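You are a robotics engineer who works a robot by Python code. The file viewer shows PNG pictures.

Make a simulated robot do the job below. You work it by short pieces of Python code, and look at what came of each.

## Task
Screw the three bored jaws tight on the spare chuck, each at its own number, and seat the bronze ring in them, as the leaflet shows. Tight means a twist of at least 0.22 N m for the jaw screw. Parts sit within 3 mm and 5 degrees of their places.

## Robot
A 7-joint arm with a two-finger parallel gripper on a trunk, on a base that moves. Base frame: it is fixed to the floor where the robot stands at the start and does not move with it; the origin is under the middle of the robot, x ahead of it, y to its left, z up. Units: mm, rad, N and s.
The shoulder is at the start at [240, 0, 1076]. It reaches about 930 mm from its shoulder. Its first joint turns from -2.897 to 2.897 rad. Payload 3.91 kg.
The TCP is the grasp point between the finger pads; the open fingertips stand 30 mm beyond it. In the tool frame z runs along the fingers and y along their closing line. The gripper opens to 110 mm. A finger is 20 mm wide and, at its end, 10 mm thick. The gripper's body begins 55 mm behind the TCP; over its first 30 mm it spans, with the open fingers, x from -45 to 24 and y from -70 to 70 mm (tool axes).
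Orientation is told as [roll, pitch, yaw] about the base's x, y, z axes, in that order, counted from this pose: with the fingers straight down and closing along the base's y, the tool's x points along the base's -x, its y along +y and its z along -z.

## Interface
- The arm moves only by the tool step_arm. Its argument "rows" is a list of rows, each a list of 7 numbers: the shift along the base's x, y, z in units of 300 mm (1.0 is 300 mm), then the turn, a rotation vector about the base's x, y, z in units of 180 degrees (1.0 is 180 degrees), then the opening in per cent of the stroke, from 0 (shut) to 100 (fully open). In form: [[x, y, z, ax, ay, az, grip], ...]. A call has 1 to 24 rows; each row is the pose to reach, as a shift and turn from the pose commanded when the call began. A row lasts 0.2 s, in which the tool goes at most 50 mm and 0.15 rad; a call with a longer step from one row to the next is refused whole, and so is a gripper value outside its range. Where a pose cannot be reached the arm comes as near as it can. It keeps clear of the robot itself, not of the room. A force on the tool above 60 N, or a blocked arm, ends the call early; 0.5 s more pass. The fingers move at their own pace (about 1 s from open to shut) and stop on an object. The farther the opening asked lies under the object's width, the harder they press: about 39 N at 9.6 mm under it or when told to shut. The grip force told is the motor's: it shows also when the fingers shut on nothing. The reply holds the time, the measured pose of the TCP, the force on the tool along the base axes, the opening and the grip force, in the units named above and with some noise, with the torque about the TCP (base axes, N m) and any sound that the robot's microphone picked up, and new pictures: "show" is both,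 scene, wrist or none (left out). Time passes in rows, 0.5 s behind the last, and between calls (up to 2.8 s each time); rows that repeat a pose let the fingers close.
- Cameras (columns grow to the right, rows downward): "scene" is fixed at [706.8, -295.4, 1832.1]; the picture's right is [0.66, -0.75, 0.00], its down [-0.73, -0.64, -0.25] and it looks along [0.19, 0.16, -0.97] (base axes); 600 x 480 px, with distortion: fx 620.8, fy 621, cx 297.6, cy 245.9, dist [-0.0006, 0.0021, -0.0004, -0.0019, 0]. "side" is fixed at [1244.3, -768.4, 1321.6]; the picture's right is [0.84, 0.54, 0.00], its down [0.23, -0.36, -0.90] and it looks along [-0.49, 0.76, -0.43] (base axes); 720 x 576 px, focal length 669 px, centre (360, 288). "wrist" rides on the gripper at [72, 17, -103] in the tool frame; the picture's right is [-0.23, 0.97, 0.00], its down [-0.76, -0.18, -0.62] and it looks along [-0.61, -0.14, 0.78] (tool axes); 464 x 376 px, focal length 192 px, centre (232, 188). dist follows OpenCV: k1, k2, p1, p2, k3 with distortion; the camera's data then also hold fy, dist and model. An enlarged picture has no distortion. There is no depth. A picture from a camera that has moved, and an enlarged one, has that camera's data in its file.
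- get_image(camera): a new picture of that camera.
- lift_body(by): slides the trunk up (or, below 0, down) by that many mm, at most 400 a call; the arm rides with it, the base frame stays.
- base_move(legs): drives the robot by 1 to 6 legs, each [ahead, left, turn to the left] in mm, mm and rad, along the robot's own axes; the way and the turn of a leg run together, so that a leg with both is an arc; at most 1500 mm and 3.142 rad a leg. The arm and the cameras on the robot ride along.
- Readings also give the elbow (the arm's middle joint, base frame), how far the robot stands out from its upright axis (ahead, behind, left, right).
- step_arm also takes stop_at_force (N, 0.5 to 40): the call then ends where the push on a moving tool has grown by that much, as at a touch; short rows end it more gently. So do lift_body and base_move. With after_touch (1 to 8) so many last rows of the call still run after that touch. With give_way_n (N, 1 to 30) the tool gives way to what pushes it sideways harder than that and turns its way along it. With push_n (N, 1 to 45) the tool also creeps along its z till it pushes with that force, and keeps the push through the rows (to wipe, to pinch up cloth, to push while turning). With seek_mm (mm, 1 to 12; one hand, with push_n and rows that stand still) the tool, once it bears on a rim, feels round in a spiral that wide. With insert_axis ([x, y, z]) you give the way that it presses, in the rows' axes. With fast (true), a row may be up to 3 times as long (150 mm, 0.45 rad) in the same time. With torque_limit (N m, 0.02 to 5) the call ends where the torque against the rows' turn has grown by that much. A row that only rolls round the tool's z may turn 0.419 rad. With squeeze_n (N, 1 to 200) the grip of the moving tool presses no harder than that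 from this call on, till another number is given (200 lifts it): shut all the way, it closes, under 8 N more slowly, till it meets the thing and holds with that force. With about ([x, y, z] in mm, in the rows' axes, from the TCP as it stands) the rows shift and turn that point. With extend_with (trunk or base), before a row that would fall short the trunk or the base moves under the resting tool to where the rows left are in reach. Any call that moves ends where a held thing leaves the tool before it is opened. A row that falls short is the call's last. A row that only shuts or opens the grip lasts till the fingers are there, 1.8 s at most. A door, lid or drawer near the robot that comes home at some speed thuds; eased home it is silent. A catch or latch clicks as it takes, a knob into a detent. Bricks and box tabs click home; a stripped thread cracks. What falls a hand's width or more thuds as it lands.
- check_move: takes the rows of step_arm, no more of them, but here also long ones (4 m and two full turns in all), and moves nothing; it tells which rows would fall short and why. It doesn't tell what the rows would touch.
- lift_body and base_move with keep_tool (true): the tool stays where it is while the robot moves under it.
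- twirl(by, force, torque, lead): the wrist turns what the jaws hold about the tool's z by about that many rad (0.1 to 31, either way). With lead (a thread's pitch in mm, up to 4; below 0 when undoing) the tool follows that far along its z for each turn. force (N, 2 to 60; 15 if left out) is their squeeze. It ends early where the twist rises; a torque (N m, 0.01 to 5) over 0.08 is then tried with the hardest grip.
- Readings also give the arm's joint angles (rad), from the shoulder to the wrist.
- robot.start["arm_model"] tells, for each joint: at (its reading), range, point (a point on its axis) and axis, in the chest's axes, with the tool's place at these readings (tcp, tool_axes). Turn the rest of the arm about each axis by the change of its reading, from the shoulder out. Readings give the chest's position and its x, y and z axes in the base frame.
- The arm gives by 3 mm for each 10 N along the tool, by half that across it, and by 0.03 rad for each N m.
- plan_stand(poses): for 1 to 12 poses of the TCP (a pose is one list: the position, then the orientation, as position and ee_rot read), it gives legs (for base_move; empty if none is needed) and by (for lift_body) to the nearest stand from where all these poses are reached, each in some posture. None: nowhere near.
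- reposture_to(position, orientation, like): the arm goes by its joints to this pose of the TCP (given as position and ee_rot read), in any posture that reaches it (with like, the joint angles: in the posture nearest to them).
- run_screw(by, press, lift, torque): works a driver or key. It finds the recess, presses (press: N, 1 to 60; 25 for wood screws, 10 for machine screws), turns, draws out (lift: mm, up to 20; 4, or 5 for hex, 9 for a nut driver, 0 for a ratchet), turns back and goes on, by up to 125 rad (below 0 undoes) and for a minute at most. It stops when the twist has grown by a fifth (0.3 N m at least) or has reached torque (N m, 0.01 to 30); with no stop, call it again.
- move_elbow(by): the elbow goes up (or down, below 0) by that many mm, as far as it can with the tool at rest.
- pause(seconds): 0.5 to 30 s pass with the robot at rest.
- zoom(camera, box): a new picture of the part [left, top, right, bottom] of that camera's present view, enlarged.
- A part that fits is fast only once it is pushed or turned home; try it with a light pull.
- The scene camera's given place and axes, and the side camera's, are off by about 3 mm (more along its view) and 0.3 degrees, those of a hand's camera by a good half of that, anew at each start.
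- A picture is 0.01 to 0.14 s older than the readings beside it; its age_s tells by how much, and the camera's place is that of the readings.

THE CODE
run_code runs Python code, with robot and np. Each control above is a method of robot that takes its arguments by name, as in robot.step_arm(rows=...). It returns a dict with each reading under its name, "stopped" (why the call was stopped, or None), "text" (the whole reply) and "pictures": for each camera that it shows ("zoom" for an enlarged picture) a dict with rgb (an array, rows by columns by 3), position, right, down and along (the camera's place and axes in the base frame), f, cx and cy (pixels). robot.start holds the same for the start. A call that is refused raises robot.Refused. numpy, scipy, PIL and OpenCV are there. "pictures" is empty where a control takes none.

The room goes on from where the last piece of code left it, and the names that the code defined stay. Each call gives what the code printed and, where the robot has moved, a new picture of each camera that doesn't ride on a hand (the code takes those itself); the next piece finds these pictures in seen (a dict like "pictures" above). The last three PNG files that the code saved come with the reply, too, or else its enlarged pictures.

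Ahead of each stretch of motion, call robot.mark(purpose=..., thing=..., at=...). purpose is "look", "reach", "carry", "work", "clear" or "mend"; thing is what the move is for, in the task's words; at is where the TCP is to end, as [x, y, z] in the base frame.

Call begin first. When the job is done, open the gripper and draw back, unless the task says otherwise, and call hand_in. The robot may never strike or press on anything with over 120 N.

Request:
begin()

```text
The code runs in /workdir/runs/start0.
clock: 0.0
position: [350.9, 401.4, 1071.1]
ee_rot: [0.001, 0.0, -0.001]
force: [0.2, 0.7, 0.3]
wrist_torque: [0.01, 0.0, -0.01]
gripper_width: 110.0
grip_force: 0.1
joint angles: [-0.23, 1.937, -1.267, 1.953, -1.115, 1.695, -0.871]
elbow: [555.1, 111.4, 1216.7]
trunk travel left (down, up): [-591.0, 92.0]
robot x, y, heading: [2.8, -1.5, -0.003]
stands out: [631.0, 340.0, 472.0, 340.0]
chest position: [139.6, -0.7, 1077.0]
chest axes: [[1.0, 0.0, 0.0], [0.0, 1.0, 0.0], [0.0, 0.0, 1.0]]
at 0 s; pictures: scene, side
```

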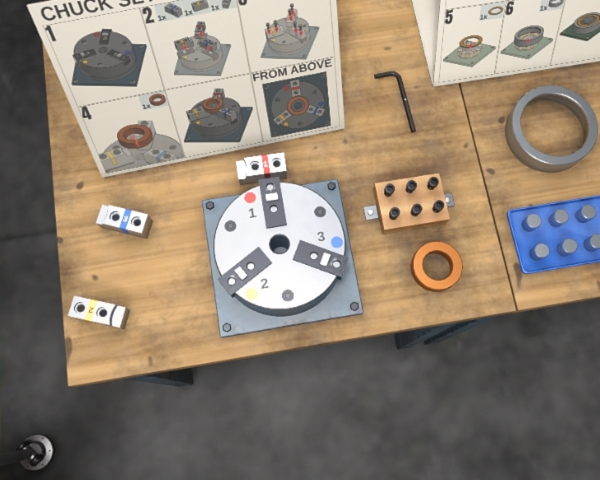

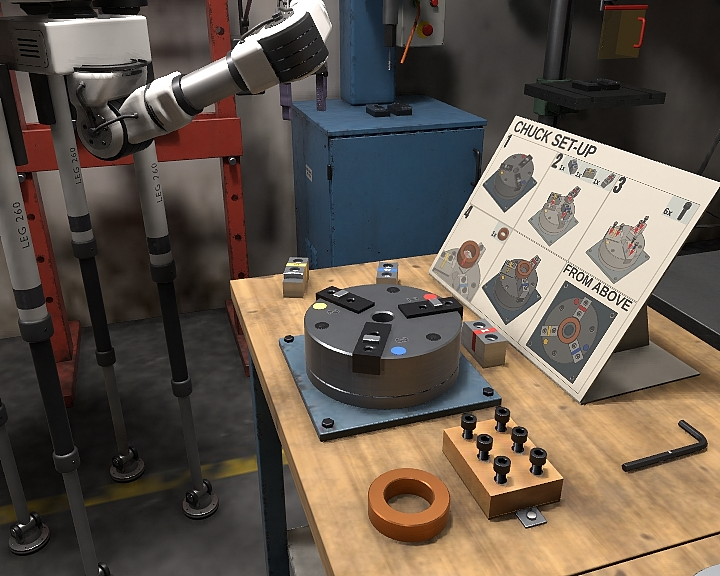

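```python
import os, json
from PIL import Image
print(robot.start.keys())
for k,v in robot.start.items():
    if k not in ('pictures',): print(k, v)
def save(p, name):
    Image.fromarray(p['rgb']).save(name)
def zoom(cam, box, name=None):
    r = robot.zoom(camera=cam, box=box)
    p = r['pictures']['zoom']
    if name: save(p, name)
    return p
z1 = zoom('side',[420,100,720,410],'z1.png')
z2 = zoom('scene',[20,0,350,190],'z2.png')
print({k:(v if k!='rgb' else v.shape) for k,v in z1.items()})
print({k:(v if k!='rgb' else v.shape) for k,v in z2.items()})
```

```text
dict_keys(['stopped', 'text', 'clock', 'position', 'ee_rot', 'force', 'wrist_torque', 'gripper_width', 'grip_force', 'joint angles', 'elbow', 'trunk travel left (down, up)', 'robot x, y, heading', 'stands out', 'chest position', 'chest axes', 'pictures', 'arm_model'])
stopped None
text clock: 0.0
position: [350.9, 401.4, 1071.1]
ee_rot: [0.001, 0.0, -0.001]
force: [0.2, 0.7, 0.3]
wrist_torque: [0.01, 0.0, -0.01]
gripper_width: 110.0
grip_force: 0.1
joint angles: [-0.23, 1.937, -1.267, 1.953, -1.115, 1.695, -0.871]
elbow: [555.1, 111.4, 1216.7]
trunk travel left (down, up): [-591.0, 92.0]
robot x, y, heading: [2.8, -1.5, -0.003]
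stands out: [631.0, 340.0, 472.0, 340.0]
chest position: [139.6, -0.7, 1077.0]
chest axes: [[1.0, 0.0, 0.0], [0.0, 1.0, 0.0], [0.0, 0.0, 1.0]]
clock 0.0
position [350.9, 401.4, 1071.1]
ee_rot [0.001, 0.0, -0.001]
force [0.2, 0.7, 0.3]
wrist_torque [0.01, 0.0, -0.01]
gripper_width 110.0
grip_force 0.1
joint angles [-0.23, 1.937, -1.267, 1.953, -1.115, 1.695, -0.871]
elbow [555.1, 111.4, 1216.7]
trunk travel left (down, up) [-591.0, 92.0]
robot x, y, heading [2.8, -1.5, -0.003]
stands out [631.0, 340.0, 472.0, 340.0]
chest position [139.6, -0.7, 1077.0]
chest axes [[1.0, 0.0, 0.0], [0.0, 1.0, 0.0], [0.0, 0.0, 1.0]]
arm_model {'at': [-0.23126, 1.93801, -1.26746, 1.95233, -1.11544, 1.69471, -0.87057], 'range': [[-2.86234, 2.86234], [-1.15192, 2.16421], [-2.56563, 2.56563], [0.03491, 2.56563], [-2.86234, 2.86234], [-2.00713, 2.00713], [-3.00197, 3.00197]], 'point': [[100.0, 0.0, 100.0], [100.0, 0.0, 0.0], [198.1, 23.1, 38.8], [415.6, 108.9, 139.1], [367.6, 215.3, 168.9], [211.4, 401.3, 199.6], [211.4, 401.4, 129.6]], 'axis': [[0.0, 0.0, -1.0], [0.2292, -0.9734, 0.0], [0.9085, 0.2139, 0.3591], [-0.2651, -0.3694, 0.8907], [-0.6381, 0.7597, 0.1251], [-0.7658, -0.6431, -0.0008], [-0.0003, 0.0017, -1.0]], 'slides': [False, False, False, False, False, False, False], 'tcp': [211.3, 401.6, -5.4], 'tool_axes': [[-1.0, 0.0017, 0.0003], [0.0017, 1.0, 0.0017], [-0.0003, 0.0017, -1.0]]}
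{'position': array([1244.3, -768.4, 1321.6]), 'right': array([0.8409, 0.5412, 0.    ]), 'down': array([ 0.232 , -0.3605, -0.9034]), 'along': array([-0.4889,  0.7597, -0.4287]), 'f': 1242.8, 'cx': 51.1, 'cy': 349.3, 'age_s': 0.097, 'rgb': (576, 720, 3)}
{'position': array([ 706.8, -295.4, 1832.1]), 'right': array([ 0.6599, -0.7513,  0.    ]), 'down': array([-0.728 , -0.6394, -0.2475]), 'along': array([ 0.186 ,  0.1633, -0.9689]), 'f': 1130.4, 'cx': 504.1, 'cy': 449.7, 'age_s': 0.121, 'rgb': (479, 600, 3)}
at 0 s; pictures: z1.png, z2.png
```

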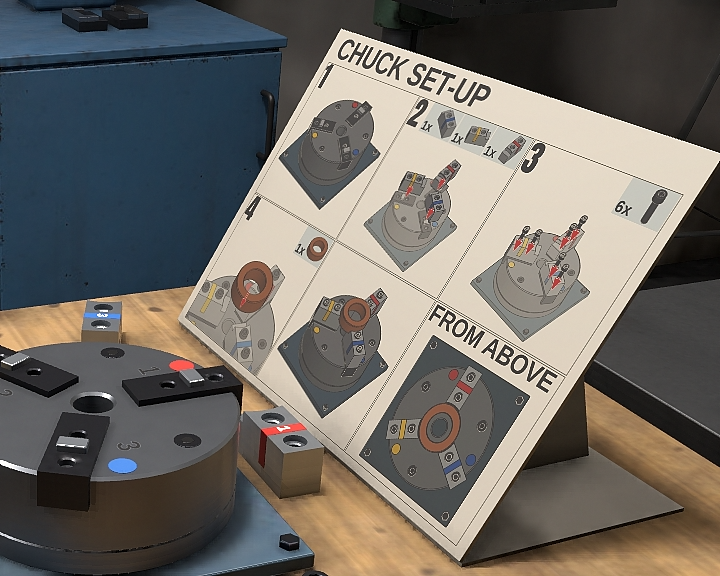

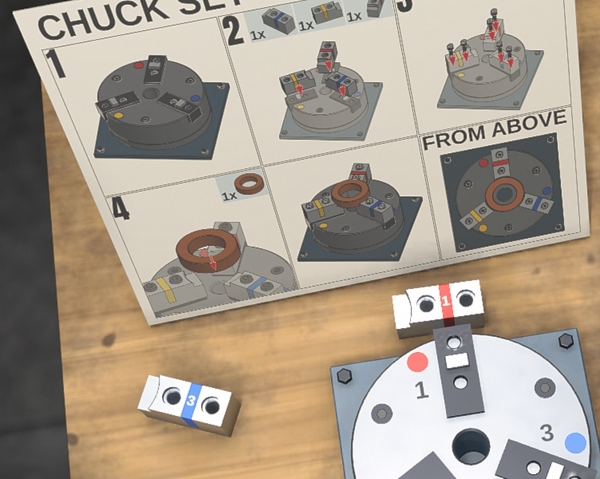

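```python
a = zoom('scene',[135,0,245,88],'z1.png')
b = zoom('scene',[240,0,340,75],'z2.png')
c = zoom('scene',[245,65,340,141],'z3.png')
```

```text
at 0 s; pictures: z1.png, z2.png, z3.png
```

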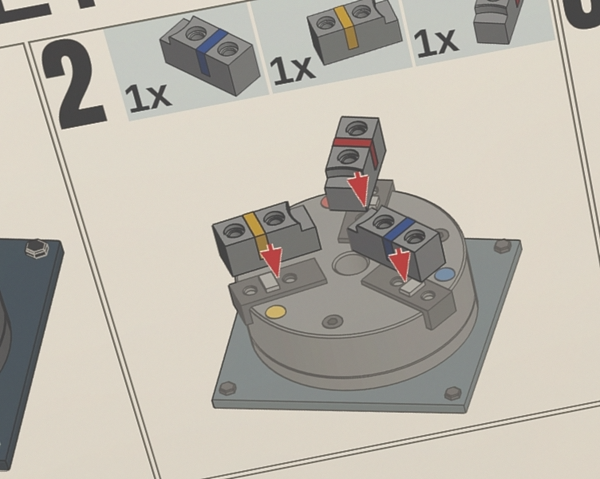

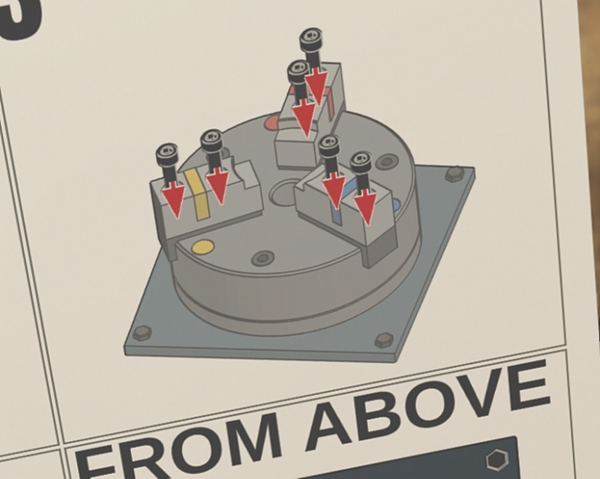

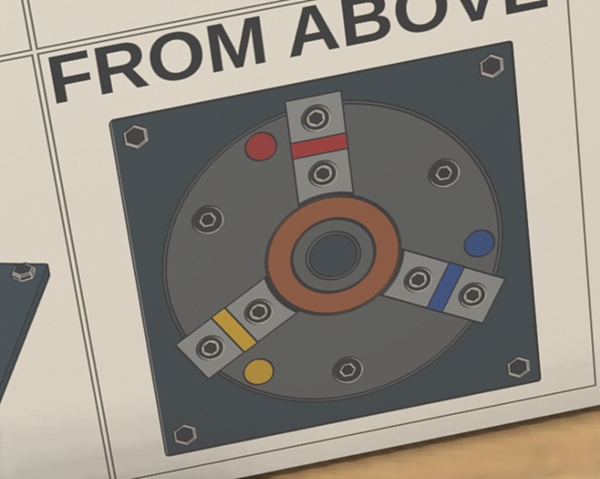

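```python
a = zoom('scene',[75,85,185,175],'z1.png')
b = zoom('scene',[170,75,265,151],'z2.png')
c = zoom('side',[510,140,630,250],'z3.png')
```

```text
at 0 s; pictures: z1.png, z2.png, z3.png
```

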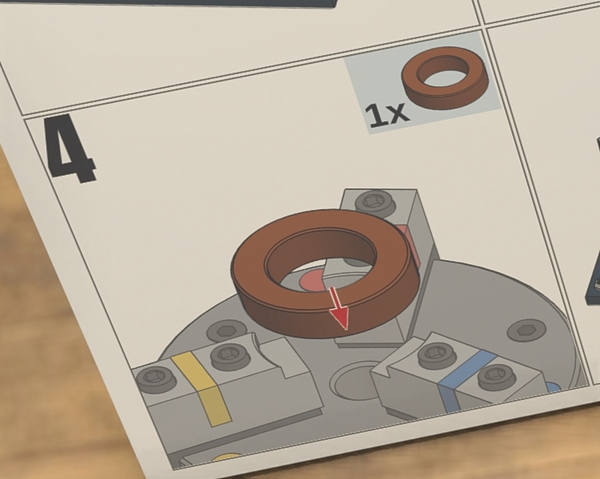

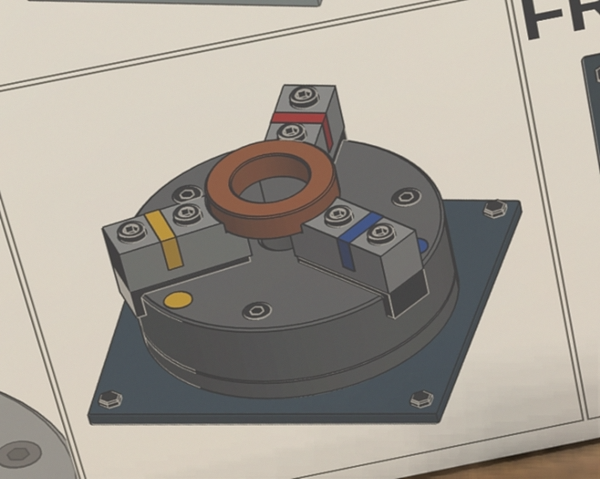

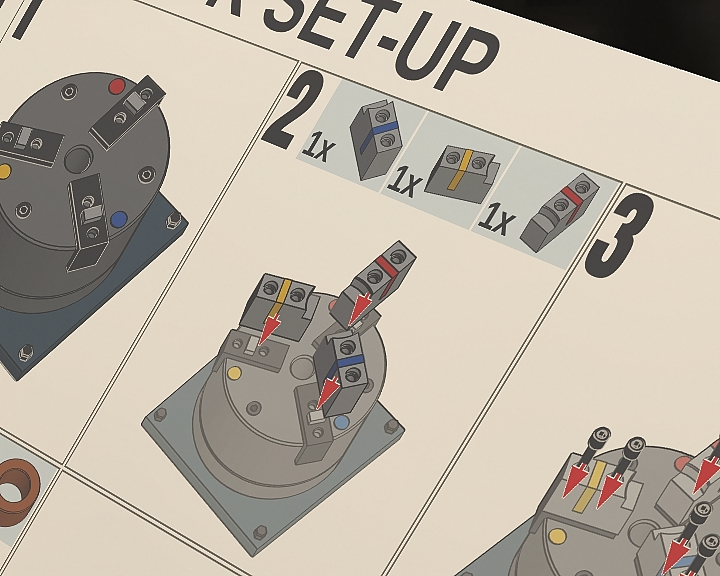

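```python
a = zoom('side',[270,240,520,440],'z1.png')
b = zoom('side',[430,390,580,530],'z2.png')
c = zoom('side',[600,400,720,496],'z3.png')
```

```text
at 0 s; pictures: z1.png, z2.png, z3.png
```

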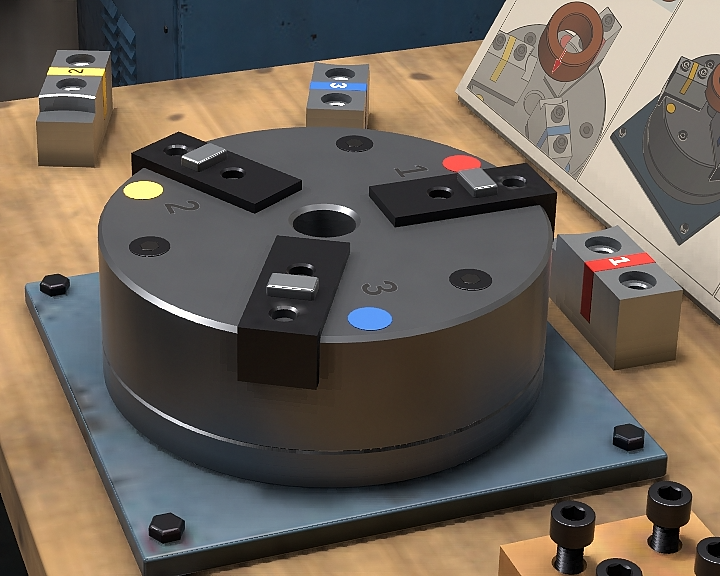

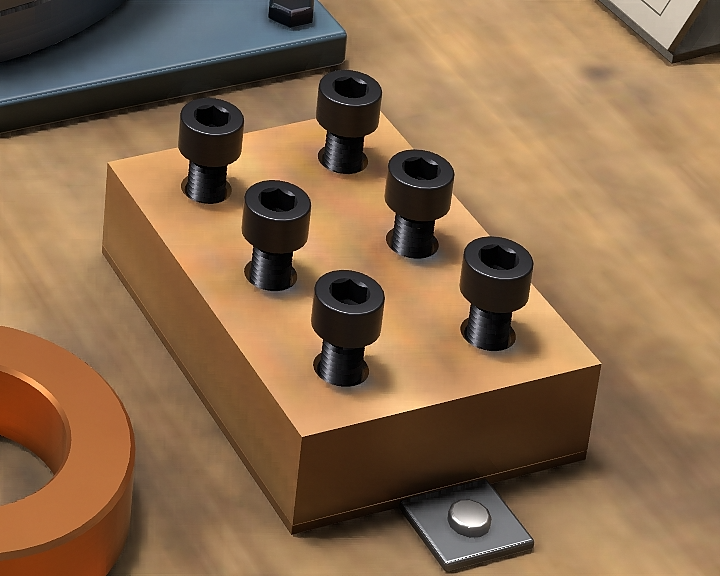

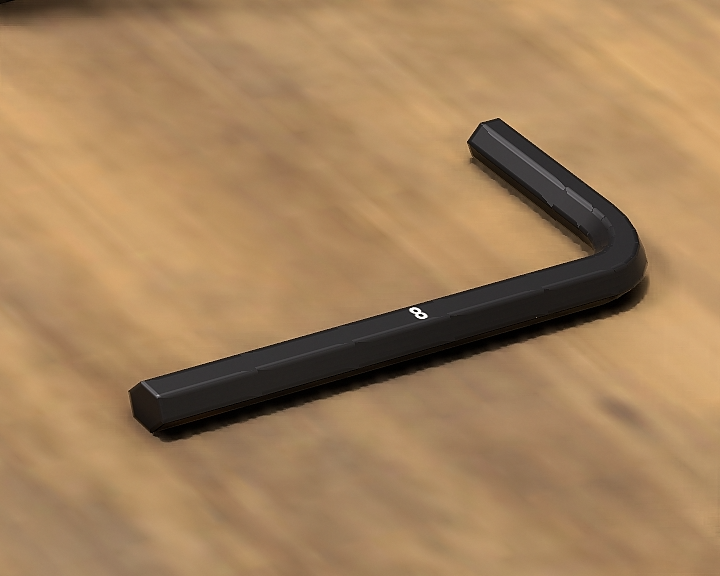

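```python
a = zoom('scene',[120,125,170,165],'z1.png')
b = zoom('side',[440,225,500,295],'z2.png')
c = zoom('side',[480,250,560,330],'z3.png')
print(a['f'],b['f'],c['f'])
```

```text
7442.3 5504.0 4816.0
at 0 s; pictures: z1.png, z2.png, z3.png
```

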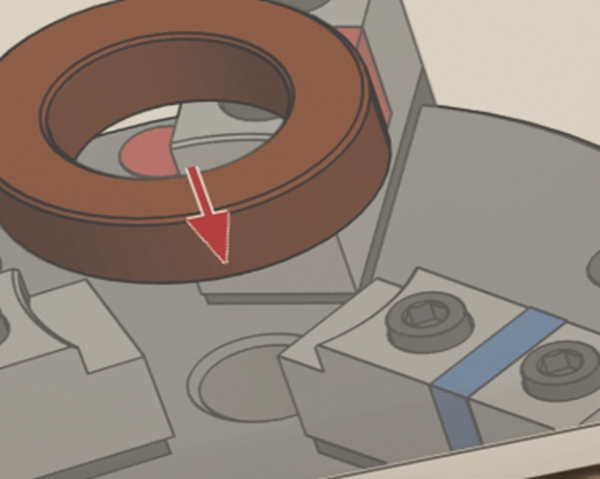

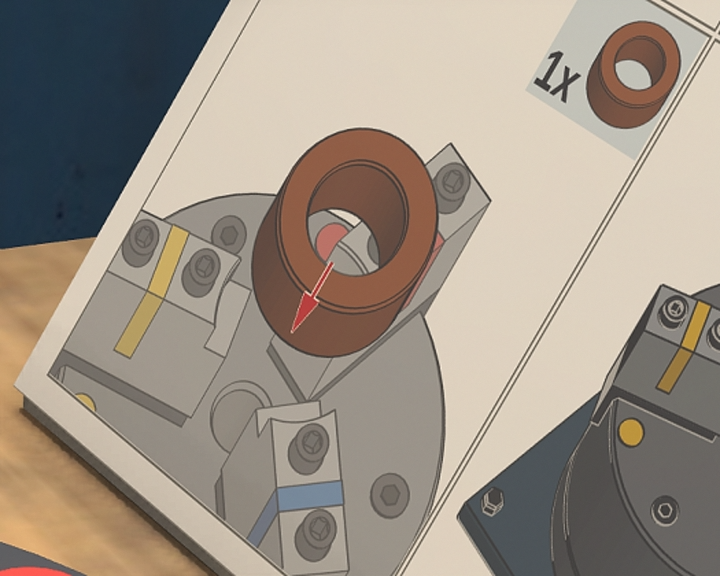

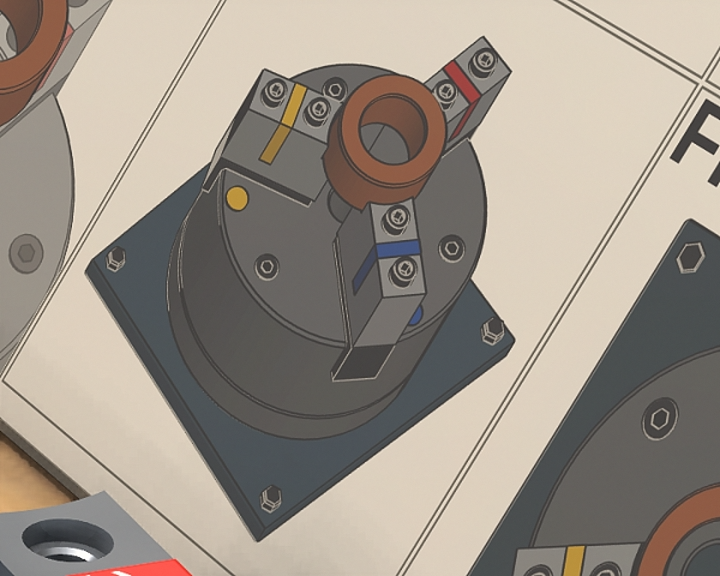

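```python
import cv2, pickle
from scipy.spatial.transform import Rotation as Rot
from scipy.optimize import least_squares
Z={}
def ray(p,u,v):
    d = np.array(p['right'])*(u-p['cx'])/p['f'] + np.array(p['down'])*(v-p['cy'])/p.get('fy',p['f']) + np.array(p['along'])
    return np.array(p['position'],float), d/np.linalg.norm(d)
def proj(p,X):
    X=np.asarray(X,float)-np.array(p['position'])
    M=np.linalg.inv(np.array([p['right'],p['down'],p['along']]).T)
    c=X@M.T
    return np.stack([p['cx']+p['f']*c[...,0]/c[...,2], p['cy']+p.get('fy',p['f'])*c[...,1]/c[...,2]],-1)
def onz(p,u,v,z):
    o,d=ray(p,u,v); return o+d*(z-o[2])/d[2]
def tri(*obs):
    A=np.zeros((3,3));b=np.zeros(3);R=[]
    for p,u,v in obs:
        o,d=ray(p,u,v);M=np.eye(3)-np.outer(d,d);A+=M;b+=M@o;R.append((o,M))
    X=np.linalg.solve(A,b)
    return X,[round(float(np.linalg.norm(M@(X-o))),2) for o,M in R]
np.set_printoptions(precision=2,suppress=True,linewidth=150)
def big(p,name,s=2):
    im=cv2.resize(p['rgb'],None,fx=s,fy=s,interpolation=cv2.INTER_CUBIC); Image.fromarray(im).save(name)
Z['sc_m1']=zoom('scene',[222,145,322,225],'z1.png')
Z['sc_m2']=zoom('scene',[205,225,305,305],'z2.png')
Z['sc_m3']=zoom('scene',[262,215,362,295],'z3.png')
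```

```text
at 0 s; pictures: z1.png, z2.png, z3.png
```

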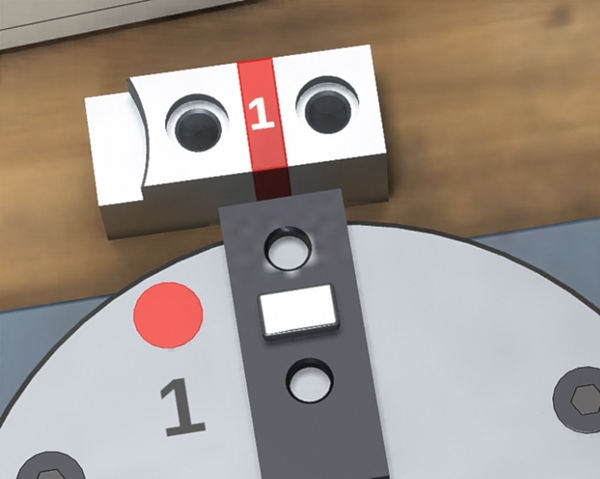

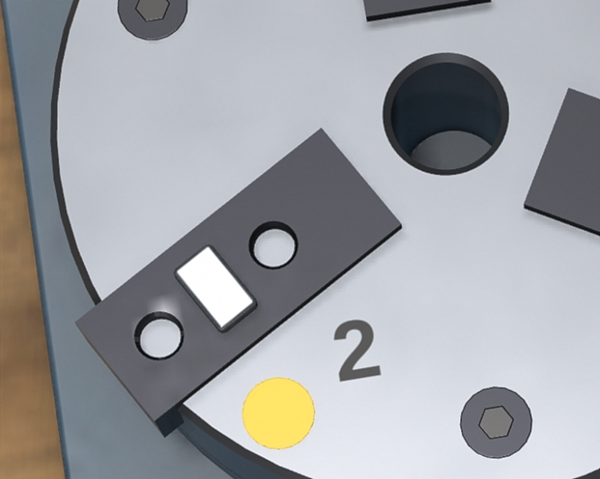

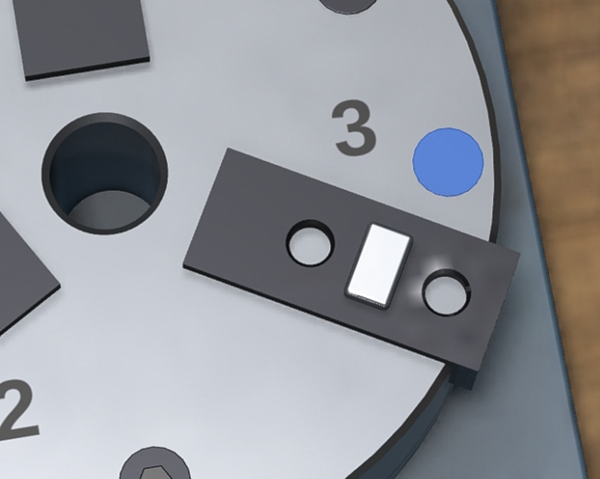

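```python
Z['sd_m1']=zoom('side',[392,275,512,371],'z1.png')
Z['sd_m2']=zoom('side',[272,245,392,341],'z2.png')
Z['sd_m3']=zoom('side',[320,295,440,391],'z3.png')
```

```text
at 0 s; pictures: z1.png, z2.png, z3.png
```

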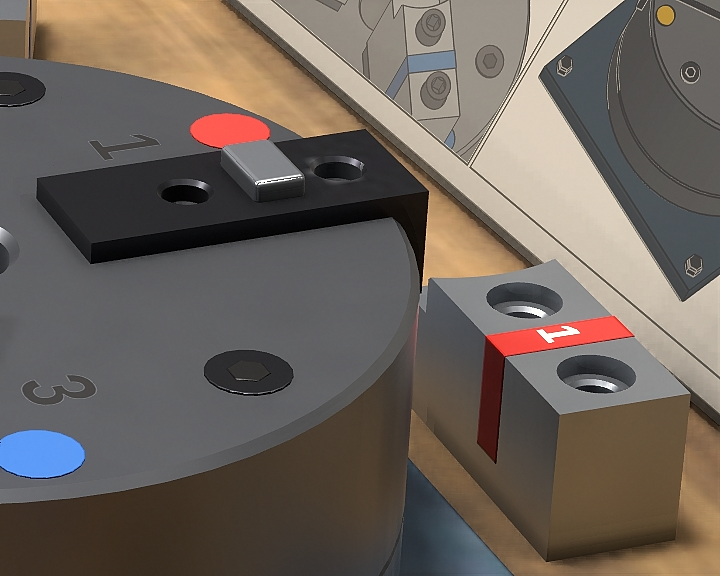

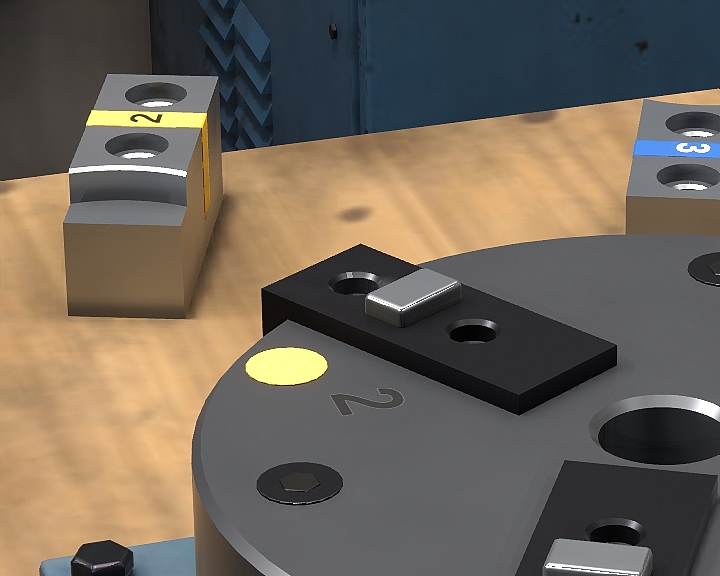

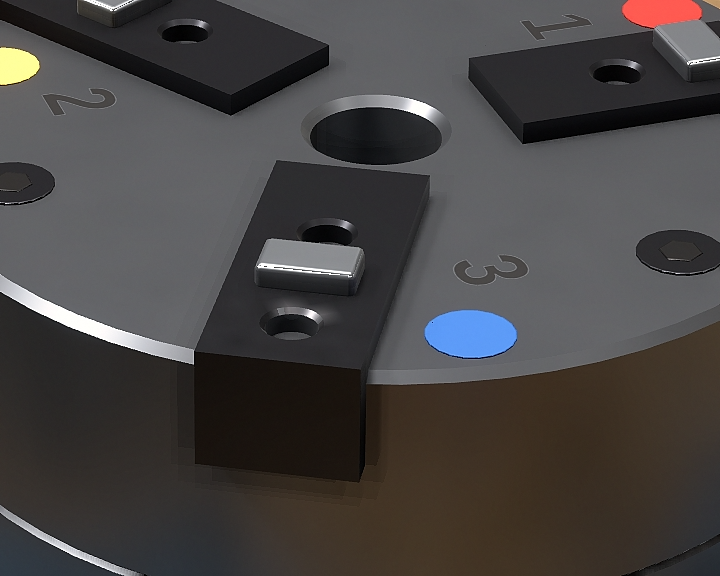

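```python
Z['sc_j2']=zoom('scene',[50,270,150,350],'z1.png')
Z['sc_j3']=zoom('scene',[75,180,175,260],'z2.png')
Z['sc_blk']=zoom('scene',[360,160,460,240],'z3.png')
```

```text
at 0 s; pictures: z1.png, z2.png, z3.png
```

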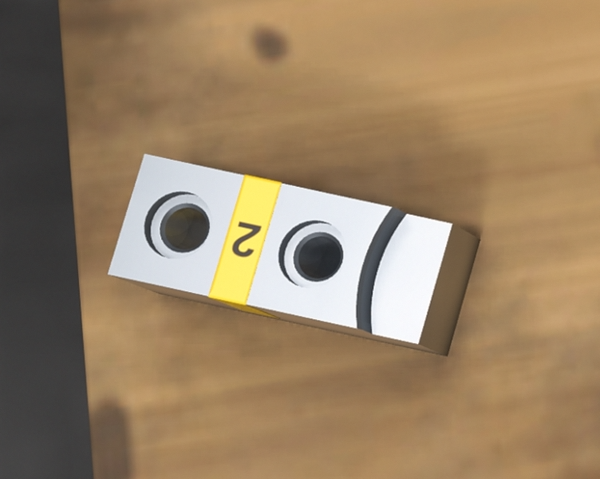

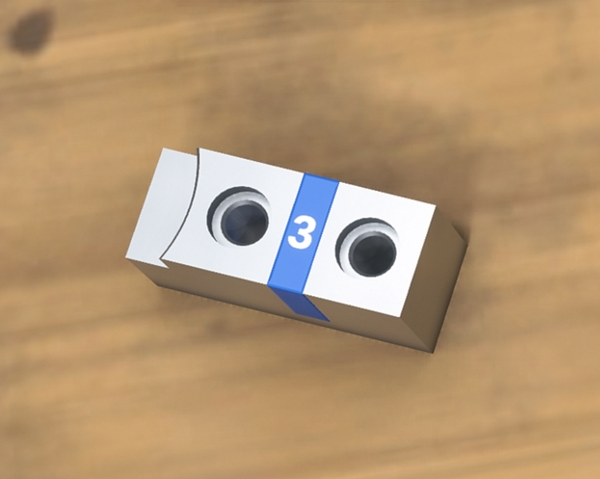

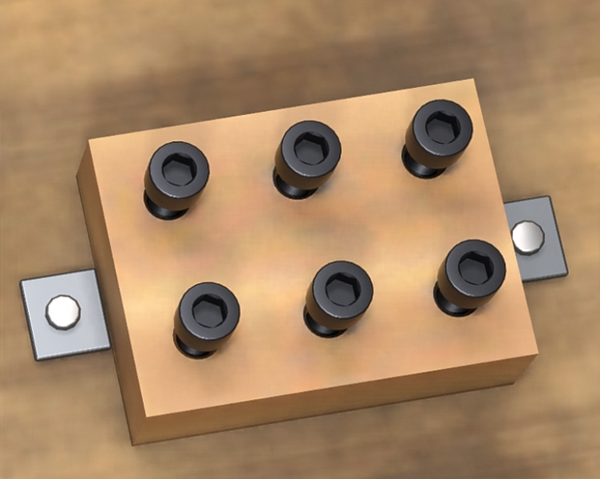

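```python
Z['sc_ring']=zoom('scene',[387,225,487,305],'z1.png')
Z['sc_key']=zoom('scene',[345,60,445,140],'z2.png')
Z['sd_ring']=zoom('side',[350,456,470,552],'z3.png')
```

```text
at 0 s; pictures: z1.png, z2.png, z3.png
```

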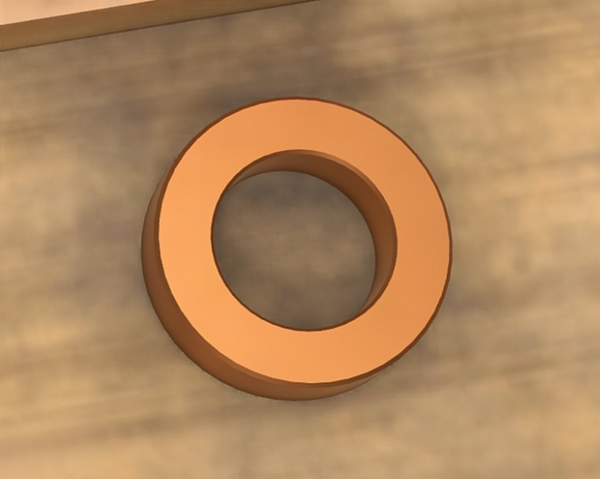

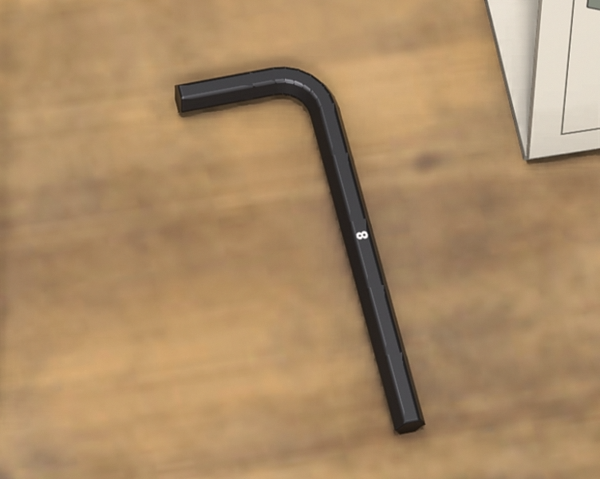

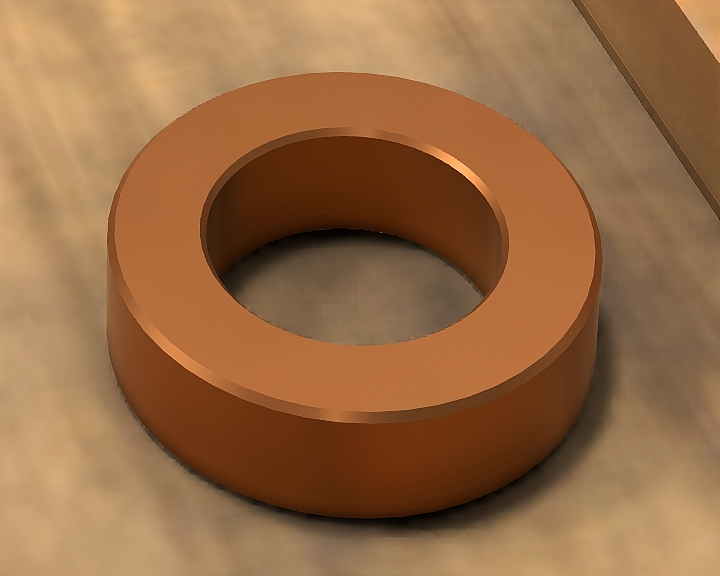

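```python
Z['sd_blk']=zoom('side',[443,400,563,496],'z1.png')
Z['sd_j3']=zoom('side',[330,225,450,321],'z2.png')
Z['sd_key']=zoom('side',[600,400,720,496],'z3.png')
```

```text
at 0 s; pictures: z1.png, z2.png, z3.png
```

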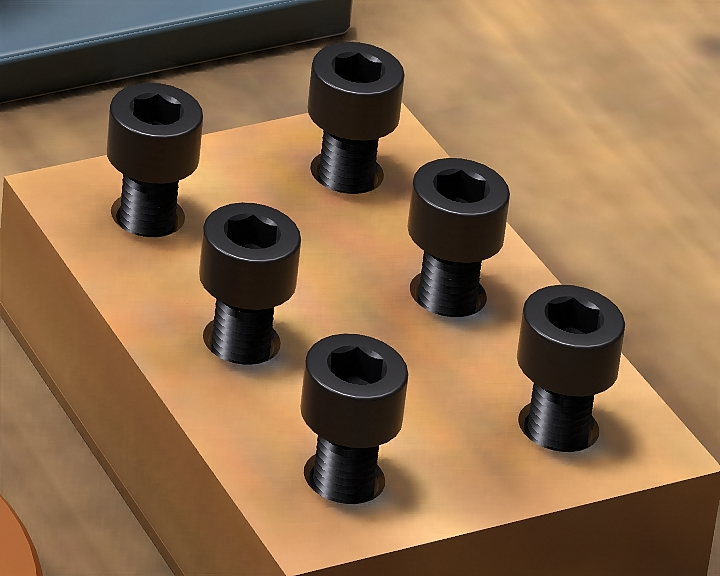

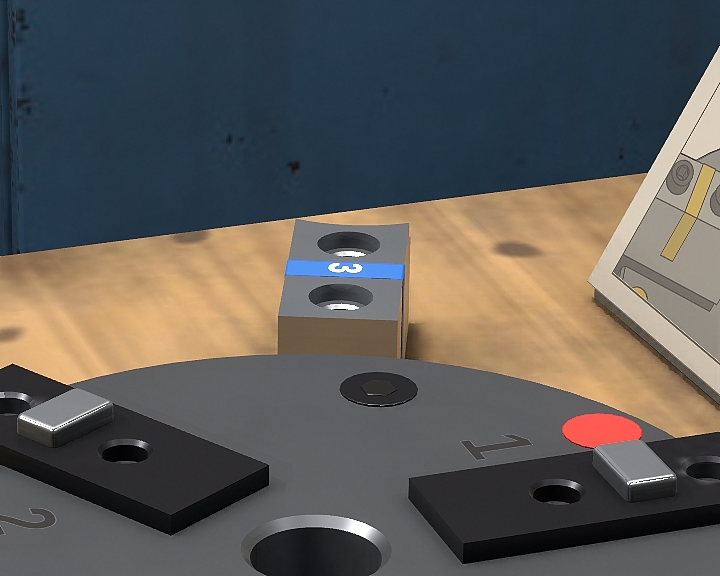

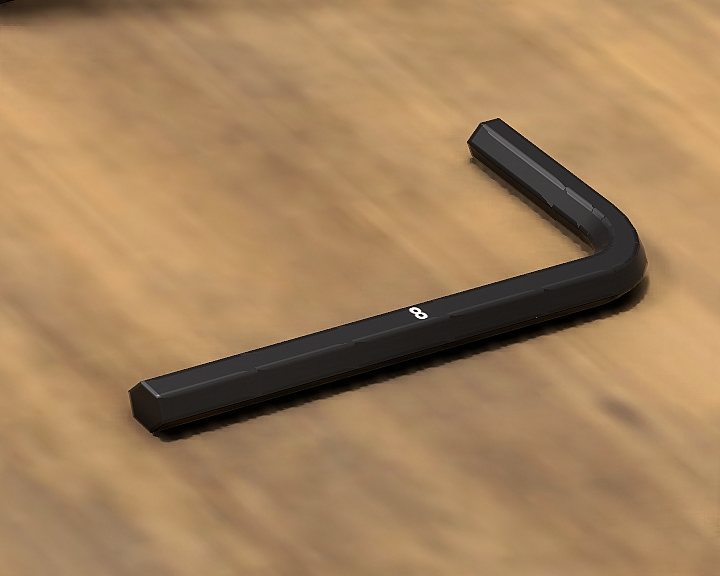

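```python
C={
'm1_oL':(('sc_m1',219,208),('sd_m1',364,130)),
'm1_oR':(('sc_m1',341,189),('sd_m1',428,191)),
'm1_iL':(('sc_m3',25,76),('sd_m1',37,179)),
'm1_iR':(('sc_m3',149,57),('sd_m1',91,243)),
'm1_ho':(('sc_m1',288,249),('sd_m1',339,168)),
'm1_hi':(('sc_m1',310,381),('sd_m1',185,191)),
'red':(('sc_m1',168,315),('sd_m1',230,130)),
'm2_oa':(('sc_m2',76,323),('sd_m2',361,244)),
'm2_ob':(('sc_m2',157,421),('sd_m2',262,289)),
'm2_ia':(('sc_m2',321,128),('sd_m2',617,345)),
'm2_ib':(('sc_m2',402,226),('sd_m2',520,394)),
'm2_ho':(('sc_m2',159,335),('sd_m2',355,283)),
'm2_hi':(('sc_m2',273,245),('sd_m2',473,331)),
'yel':(('sc_m2',278,413),('sd_m2',286,366)),
'm3_ia':(('sc_m3',228,148),('sd_m3',430,175)),
'm3_ib':(('sc_m3',183,265),('sd_m3',277,161)),
'm3_oa':(('sc_m3',520,254),('sd_m3',362,368)),
'm3_ob':(('sc_m3',477,371),('sd_m3',195,351)),
'm3_hi':(('sc_m3',310,243),('sd_m3',327,233)),
'm3_ho':(('sc_m3',447,292),('sd_m3',291,323)),
'blue':(('sc_m3',448,162),('sd_m3',471,334)),
'bore':(('sc_m3',105,173.5),('sd_m3',376,130)),
'j1_ba':(('sc_m1',370,45),('sd_m1',690,394)),
'j1_bb':(('sc_m1',386,152),('sd_m1',559,414)),
'j1_hb':(('sc_m1',327,105),('sd_m1',596,374)),
'j1_hf':(('sc_m1',197,123),('sd_m1',524,301)),
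'j1_fa':(('sc_m1',129,78),('sd_m1',555,260)),
'j1_fb':(('sc_m1',143,186),('sd_m1',429,279)),
'j1_bot':(('sc_m1',388,201),('sd_m1',547,561)),
'j2_ba':(('sc_j2',145,154),('sd_m2',218,76)),
'j2_bb':(('sc_j2',108,274),('sd_m2',107,74)),
'j2_hb':(('sc_j2',177,224),('sd_m2',156,95)),
'j2_hf':(('sc_j2',311,253),('sd_m2',137,145)),
'j2_sa':(('sc_j2',452,224),('sd_m2',182,225)),
'j2_sb':(('sc_j2',418,343),('sd_m2',64,223)),
'j2_bota':(('sc_j2',480,236),('sd_m2',185,318)),
'j2_botb':(('sc_j2',447,355),('sd_m2',68,316)),
'j3_ba':(('sc_j3',436,206),('sd_j3',401,320)),
'j3_bb':(('sc_j3',401,317),('sd_j3',279,317)),
'j3_hb':(('sc_j3',366,247),('sd_j3',341,297)),
'j3_hf':(('sc_j3',238,216),('sd_j3',349,244)),
's0':(('sc_blk',178,168),('sd_blk',356,66)),
's1':(('sc_blk',310,147),('sd_blk',461,184)),
's2':(('sc_blk',442,125),('sd_blk',574,312)),
's3':(('sc_blk',209,309),('sd_blk',156,107)),
's4':(('sc_blk',342,287),('sd_blk',252,229)),
's5':(('sc_blk',475,266),('sd_blk',356,362)),
'blk_a':(('sc_blk',146,416),('sd_blk',5,178)),
'blk_b':(('sc_blk',537,353),('sd_blk',288,576)),
'ring':(('sc_ring',304.5,240),('sd_ring',355,237)),
'key_tip':(('sc_key',409,428),('sd_key',146,406)),
'key_short':(('sc_key',179,99),('sd_key',487,137)),
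}
P={}
for k,obs in C.items():
    X,e=tri(*[(Z[n],u,v) for n,u,v in obs]);P[k]=X;print(k,X,e)
```

```text
m1_oL [917.51 -30.07 930.94] [1.78, 1.78]
m1_oR [942.12 -50.15 931.15] [1.67, 1.67]
m1_iL [868.45 -90.15 930.79] [1.6, 1.6]
m1_iR [ 892.85 -110.29  931.  ] [1.48, 1.48]
m1_ho [921.13 -50.72 931.13] [1.49, 1.49]
m1_hi [898.37 -78.71 931.24] [1.57, 1.57]
red [888.55 -38.38 926.58] [1.56, 1.56]
m2_oa [762.9  -88.8  930.66] [1.25, 1.25]
m2_ob [ 758.12 -120.56  930.87] [1.27, 1.27]
m2_ia [ 839.49 -101.03  930.83] [1.45, 1.45]
m2_ib [ 834.45 -132.84  931.11] [1.03, 1.03]
m2_ho [ 773.99 -106.52  930.9 ] [1.54, 1.54]
m2_hi [ 809.41 -112.24  930.8 ] [1.47, 1.47]
yel [ 779.45 -140.83  926.13] [1.43, 1.43]
m3_ia [ 888.17 -140.93  931.21] [1.41, 1.41]
m3_ib [ 858.32 -152.26  930.83] [1.3, 1.3]
m3_oa [ 915.7  -213.45  931.36] [1.25, 1.25]
m3_ob [ 885.96 -224.7   931.09] [1.41, 1.41]
m3_hi [ 883.15 -172.51  931.09] [1.56, 1.56]
m3_ho [ 896.03 -206.34  931.37] [1.64, 1.64]
blue [ 922.83 -184.2   926.49] [1.53, 1.53]
bore [ 863.73 -121.22  925.87] [1.54, 1.54]
j1_ba [992.33 -13.97 879.26] [1.74, 1.74]
j1_bb [971.69 -38.17 879.5 ] [1.78, 1.78]
j1_hb [971.39 -16.85 879.25] [1.74, 1.74]
j1_hf [944.02   6.37 879.06] [1.79, 1.79]
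j1_fa [941.67  29.47 878.71] [1.65, 1.65]
j1_fb [920.81   5.17 878.62] [1.88, 1.88]
j1_bot [971.8  -38.   841.62] [1.58, 1.58]
j2_ba [600.13  71.92 878.58] [1.41, 1.41]
j2_bb [572.21  56.5  878.28] [1.41, 1.41]
j2_hb [592.81  52.64 877.92] [1.47, 1.47]
j2_hf [610.44  21.14 878.37] [1.43, 1.43]
j2_sa [639.25   2.45 868.67] [1.12, 1.12]
j2_sb [611.46 -12.98 868.32] [1.25, 1.25]
j2_bota [639.57   2.65 841.03] [1.72, 1.72]
j2_botb [611.43 -13.05 840.56] [1.48, 1.48]
j3_ba [769.64  79.38 878.77] [0.98, 0.98]
j3_bb [741.25  64.46 878.46] [1.38, 1.38]
j3_hb [748.61  84.98 878.44] [1.7, 1.7]
j3_hf [732.19 116.89 878.47] [1.64, 1.64]
s0 [1053.68 -186.15  894.7 ] [1.96, 1.96]
s1 [1081.65 -208.79  894.77] [1.8, 1.8]
s2 [1109.54 -231.48  895.17] [1.9, 1.9]
s3 [1028.66 -217.17  894.9 ] [1.8, 1.8]
s4 [1056.52 -239.77  894.95] [1.84, 1.84]
s5 [1084.22 -262.59  895.19] [1.85, 1.85]
blk_a [1002.44 -221.37  871.28] [1.6, 1.6]
blk_b [1085.57 -289.39  871.82] [1.55, 1.55]
ring [1015.7  -322.59  863.29] [1.52, 1.52]
key_tip [1178.62 -145.63  845.91] [1.54, 1.54]
key_short [1215.7   -29.19  846.01] [1.7, 1.7]
at 0 s; pictures: none, as the robot has not moved
```

```python
Z['sd_grip']=zoom('side',[230,10,380,130],'z1.png')
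w=robot.get_image(camera='wrist')['pictures']['wrist']; big(w,'z2.png')
print({k:(v if k!='rgb' else v.shape) for k,v in w.items()})
sc=robot.start['pictures']['scene']; sd=robot.start['pictures']['side']
print({k:(v if k!='rgb' else v.shape) for k,v in sc.items()})
for n,(u,v) in dict(corner=(68,386),front_r=(517,310),left_far=(40,30),front_rr=(599,298),leaf_l=(105,176),leaf_r=(344,128)).items():
    print(n,onz(sc,u,v,841))
print('leaf bottom L',tri((sc,105,176),(sd,429,271)))
print('leaf bottom R',tri((sc,344,128),(sd,580,402)))
print('leaf topL',tri((sc,27,2),(sd,514,116)))
Z['sd_rob']=zoom('side',[0,0,360,288],'z3.png')
```

```text
{'position': array([ 278.3,  417.6, 1174.6]), 'right': array([0.23, 0.97, 0.  ]), 'down': array([ 0.76, -0.18,  0.62]), 'along': array([ 0.61, -0.14, -0.78]), 'f': 192.2, 'cx': 232.0, 'cy': 188.0, 'age_s': 0.036, 'rgb': (376, 464, 3)}
{'position': array([ 706.8, -295.4, 1832.1]), 'right': array([ 0.66, -0.75,  0.  ]), 'down': array([-0.73, -0.64, -0.25]), 'along': array([ 0.19,  0.16, -0.97]), 'f': 620.8, 'cx': 297.6, 'cy': 245.9, 'fy': 621.0, 'dist': array([-0.,  0., -0., -0.,  0.]), 'model': 'radial', 'age_s': 0.121, 'rgb': (480, 600, 3)}
corner [491.8   -8.23 841.  ]
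front_r [1049.72 -463.05  841.  ]
left_far [892.34 487.45 841.  ]
front_rr [1152.75 -550.87  841.  ]
leaf_l [773.38 197.87 841.  ]
leaf_r [1108.37  -49.71  841.  ]
leaf bottom L (array([771.2 , 191.87, 850.3 ]), [1.95, 1.95])
leaf bottom R (array([1104.52,  -51.99,  846.46]), [1.7, 1.7])
leaf topL (array([ 855.08,  317.49, 1106.58]), [5.75, 5.75])
at 0 s; pictures: z1.png, z2.png, z3.png
```

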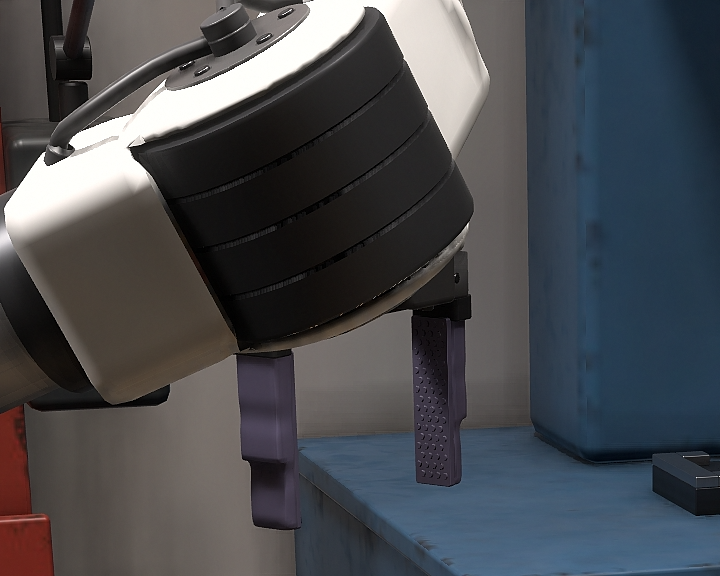

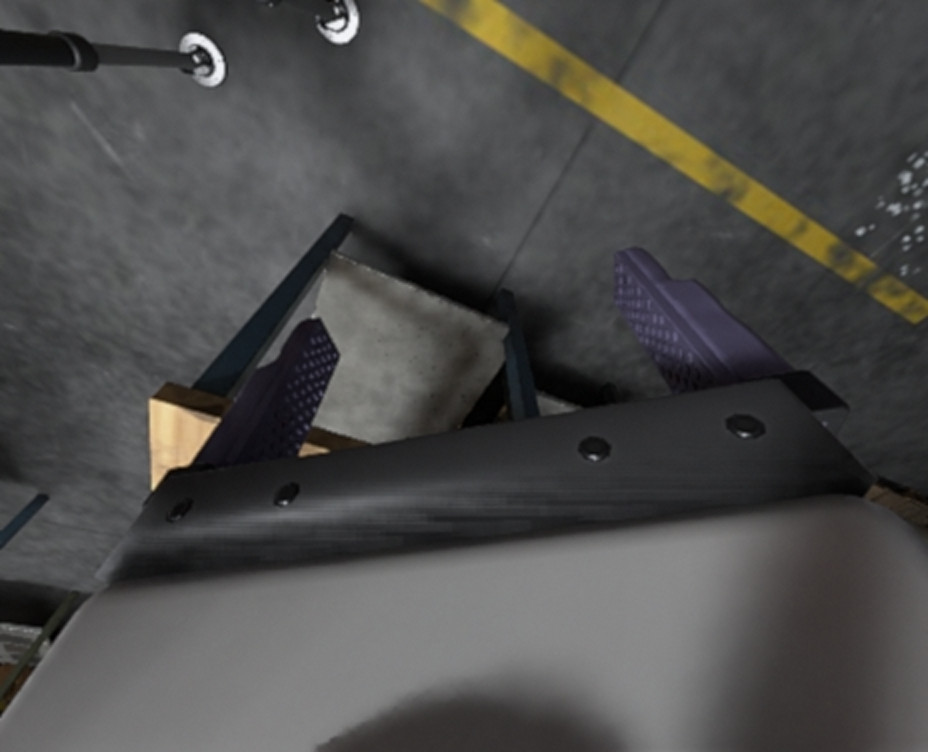

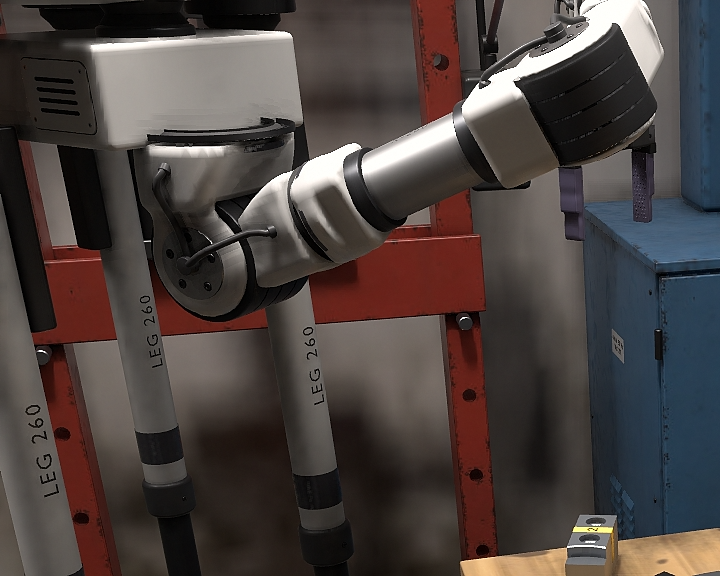

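```python
AM=robot.start['arm_model']
q_at=np.array(AM['at']);RNG=np.array(AM['range']);PT=np.array(AM['point']);AX=np.array(AM['axis']);AX/=np.linalg.norm(AX,axis=1)[:,None]
TCP0=np.array(AM['tcp']);TA0=np.array(AM['tool_axes']).T
def fk(q):
    R=np.eye(3);t=np.zeros(3);pts=[]
    for i in range(7):
        pts.append(R@PT[i]+t)
        Ri=Rot.from_rotvec(AX[i]*(q[i]-q_at[i])).as_matrix();ti=PT[i]-Ri@PT[i]
        t=R@ti+t;R=R@Ri
    return R@TCP0+t,R@TA0,np.array(pts)
R0=np.diag([-1.,1,-1])
def Rtool(rpy): return Rot.from_euler('xyz',rpy).as_matrix()@R0
def Rz(a): return Rot.from_rotvec([0,0,a]).as_matrix()
def ik(pos,yaw,stand,q0,dz=0):
    x,y,h=stand; Rb=Rz(h); c=np.array([x,y,0])+Rb@np.array([139.6,0,1077+dz])
    pc=Rb.T@(np.array(pos)-c); Rc=Rb.T@Rtool([0,0,yaw])
    def f(q):
        p,R,_=fk(q)
        return np.r_[(p-pc),300*Rot.from_matrix(R@Rc.T).as_rotvec(),0.05*(q-q0)]
    s=least_squares(f,np.clip(q0,RNG[:,0]+.06,RNG[:,1]-.06),bounds=(RNG[:,0]+.05,RNG[:,1]-.05))
    p,R,pts=fk(s.x)
    return s.x,np.linalg.norm(s.fun[:6]),c+Rb@pts[3]
print(fk(q_at)[2]); print(fk(np.zeros(7)))
# feet
print(onz(sc,37,452,20))
for uv in [(201,503),(127,467),(28,540)]: print(onz(sd,*uv,20))
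poses=[[740,101,890,0,0,2.05],[601,37,890,0,0,-1.06],[958,-5,890,0,0,2.44],[864,-121,1050,0,0,0.9],[1110,-231,915,0,0,0.9],[1016,-323,880,0,0,0.9],[1200,-100,875,0,0,0.9]]
print(robot.plan_stand(poses=poses)['text'])
print(robot.plan_stand(poses=poses[:-1])['text'])
```

```text
[[100.    0.  100. ]
 [100.    0.    0. ]
 [198.1  23.1  38.8]
 [415.6 108.9 139.1]
 [367.6 215.3 168.9]
 [211.4 401.3 199.6]
 [211.4 401.4 129.6]]
(array([  99.96,    0.06, -924.96]), array([[-1.,  0.,  0.],
       [ 0.,  1.,  0.],
       [-0.,  0., -1.]]), array([[ 100.  ,    0.  ,  100.  ],
       [ 100.  ,    0.  ,    0.  ],
       [ 100.03,    0.  , -107.99],
       [ 135.33,    0.01, -359.95],
       [ 100.06,    0.04, -475.14],
       [  99.99,    0.07, -719.96],
       [ 100.02,    0.08, -789.96]]))
[133.32 164.03  20.  ]
[132.51 164.13  20.  ]
[-152.96  153.19   20.  ]
[-141.62 -167.11   20.  ]
legs: [[525.0, -450.0, 0.0]]
by: 0.0
legs: [[300.0, -300.0, 0.0]]
by: 0.0
at 0 s; pictures: scene, side
```

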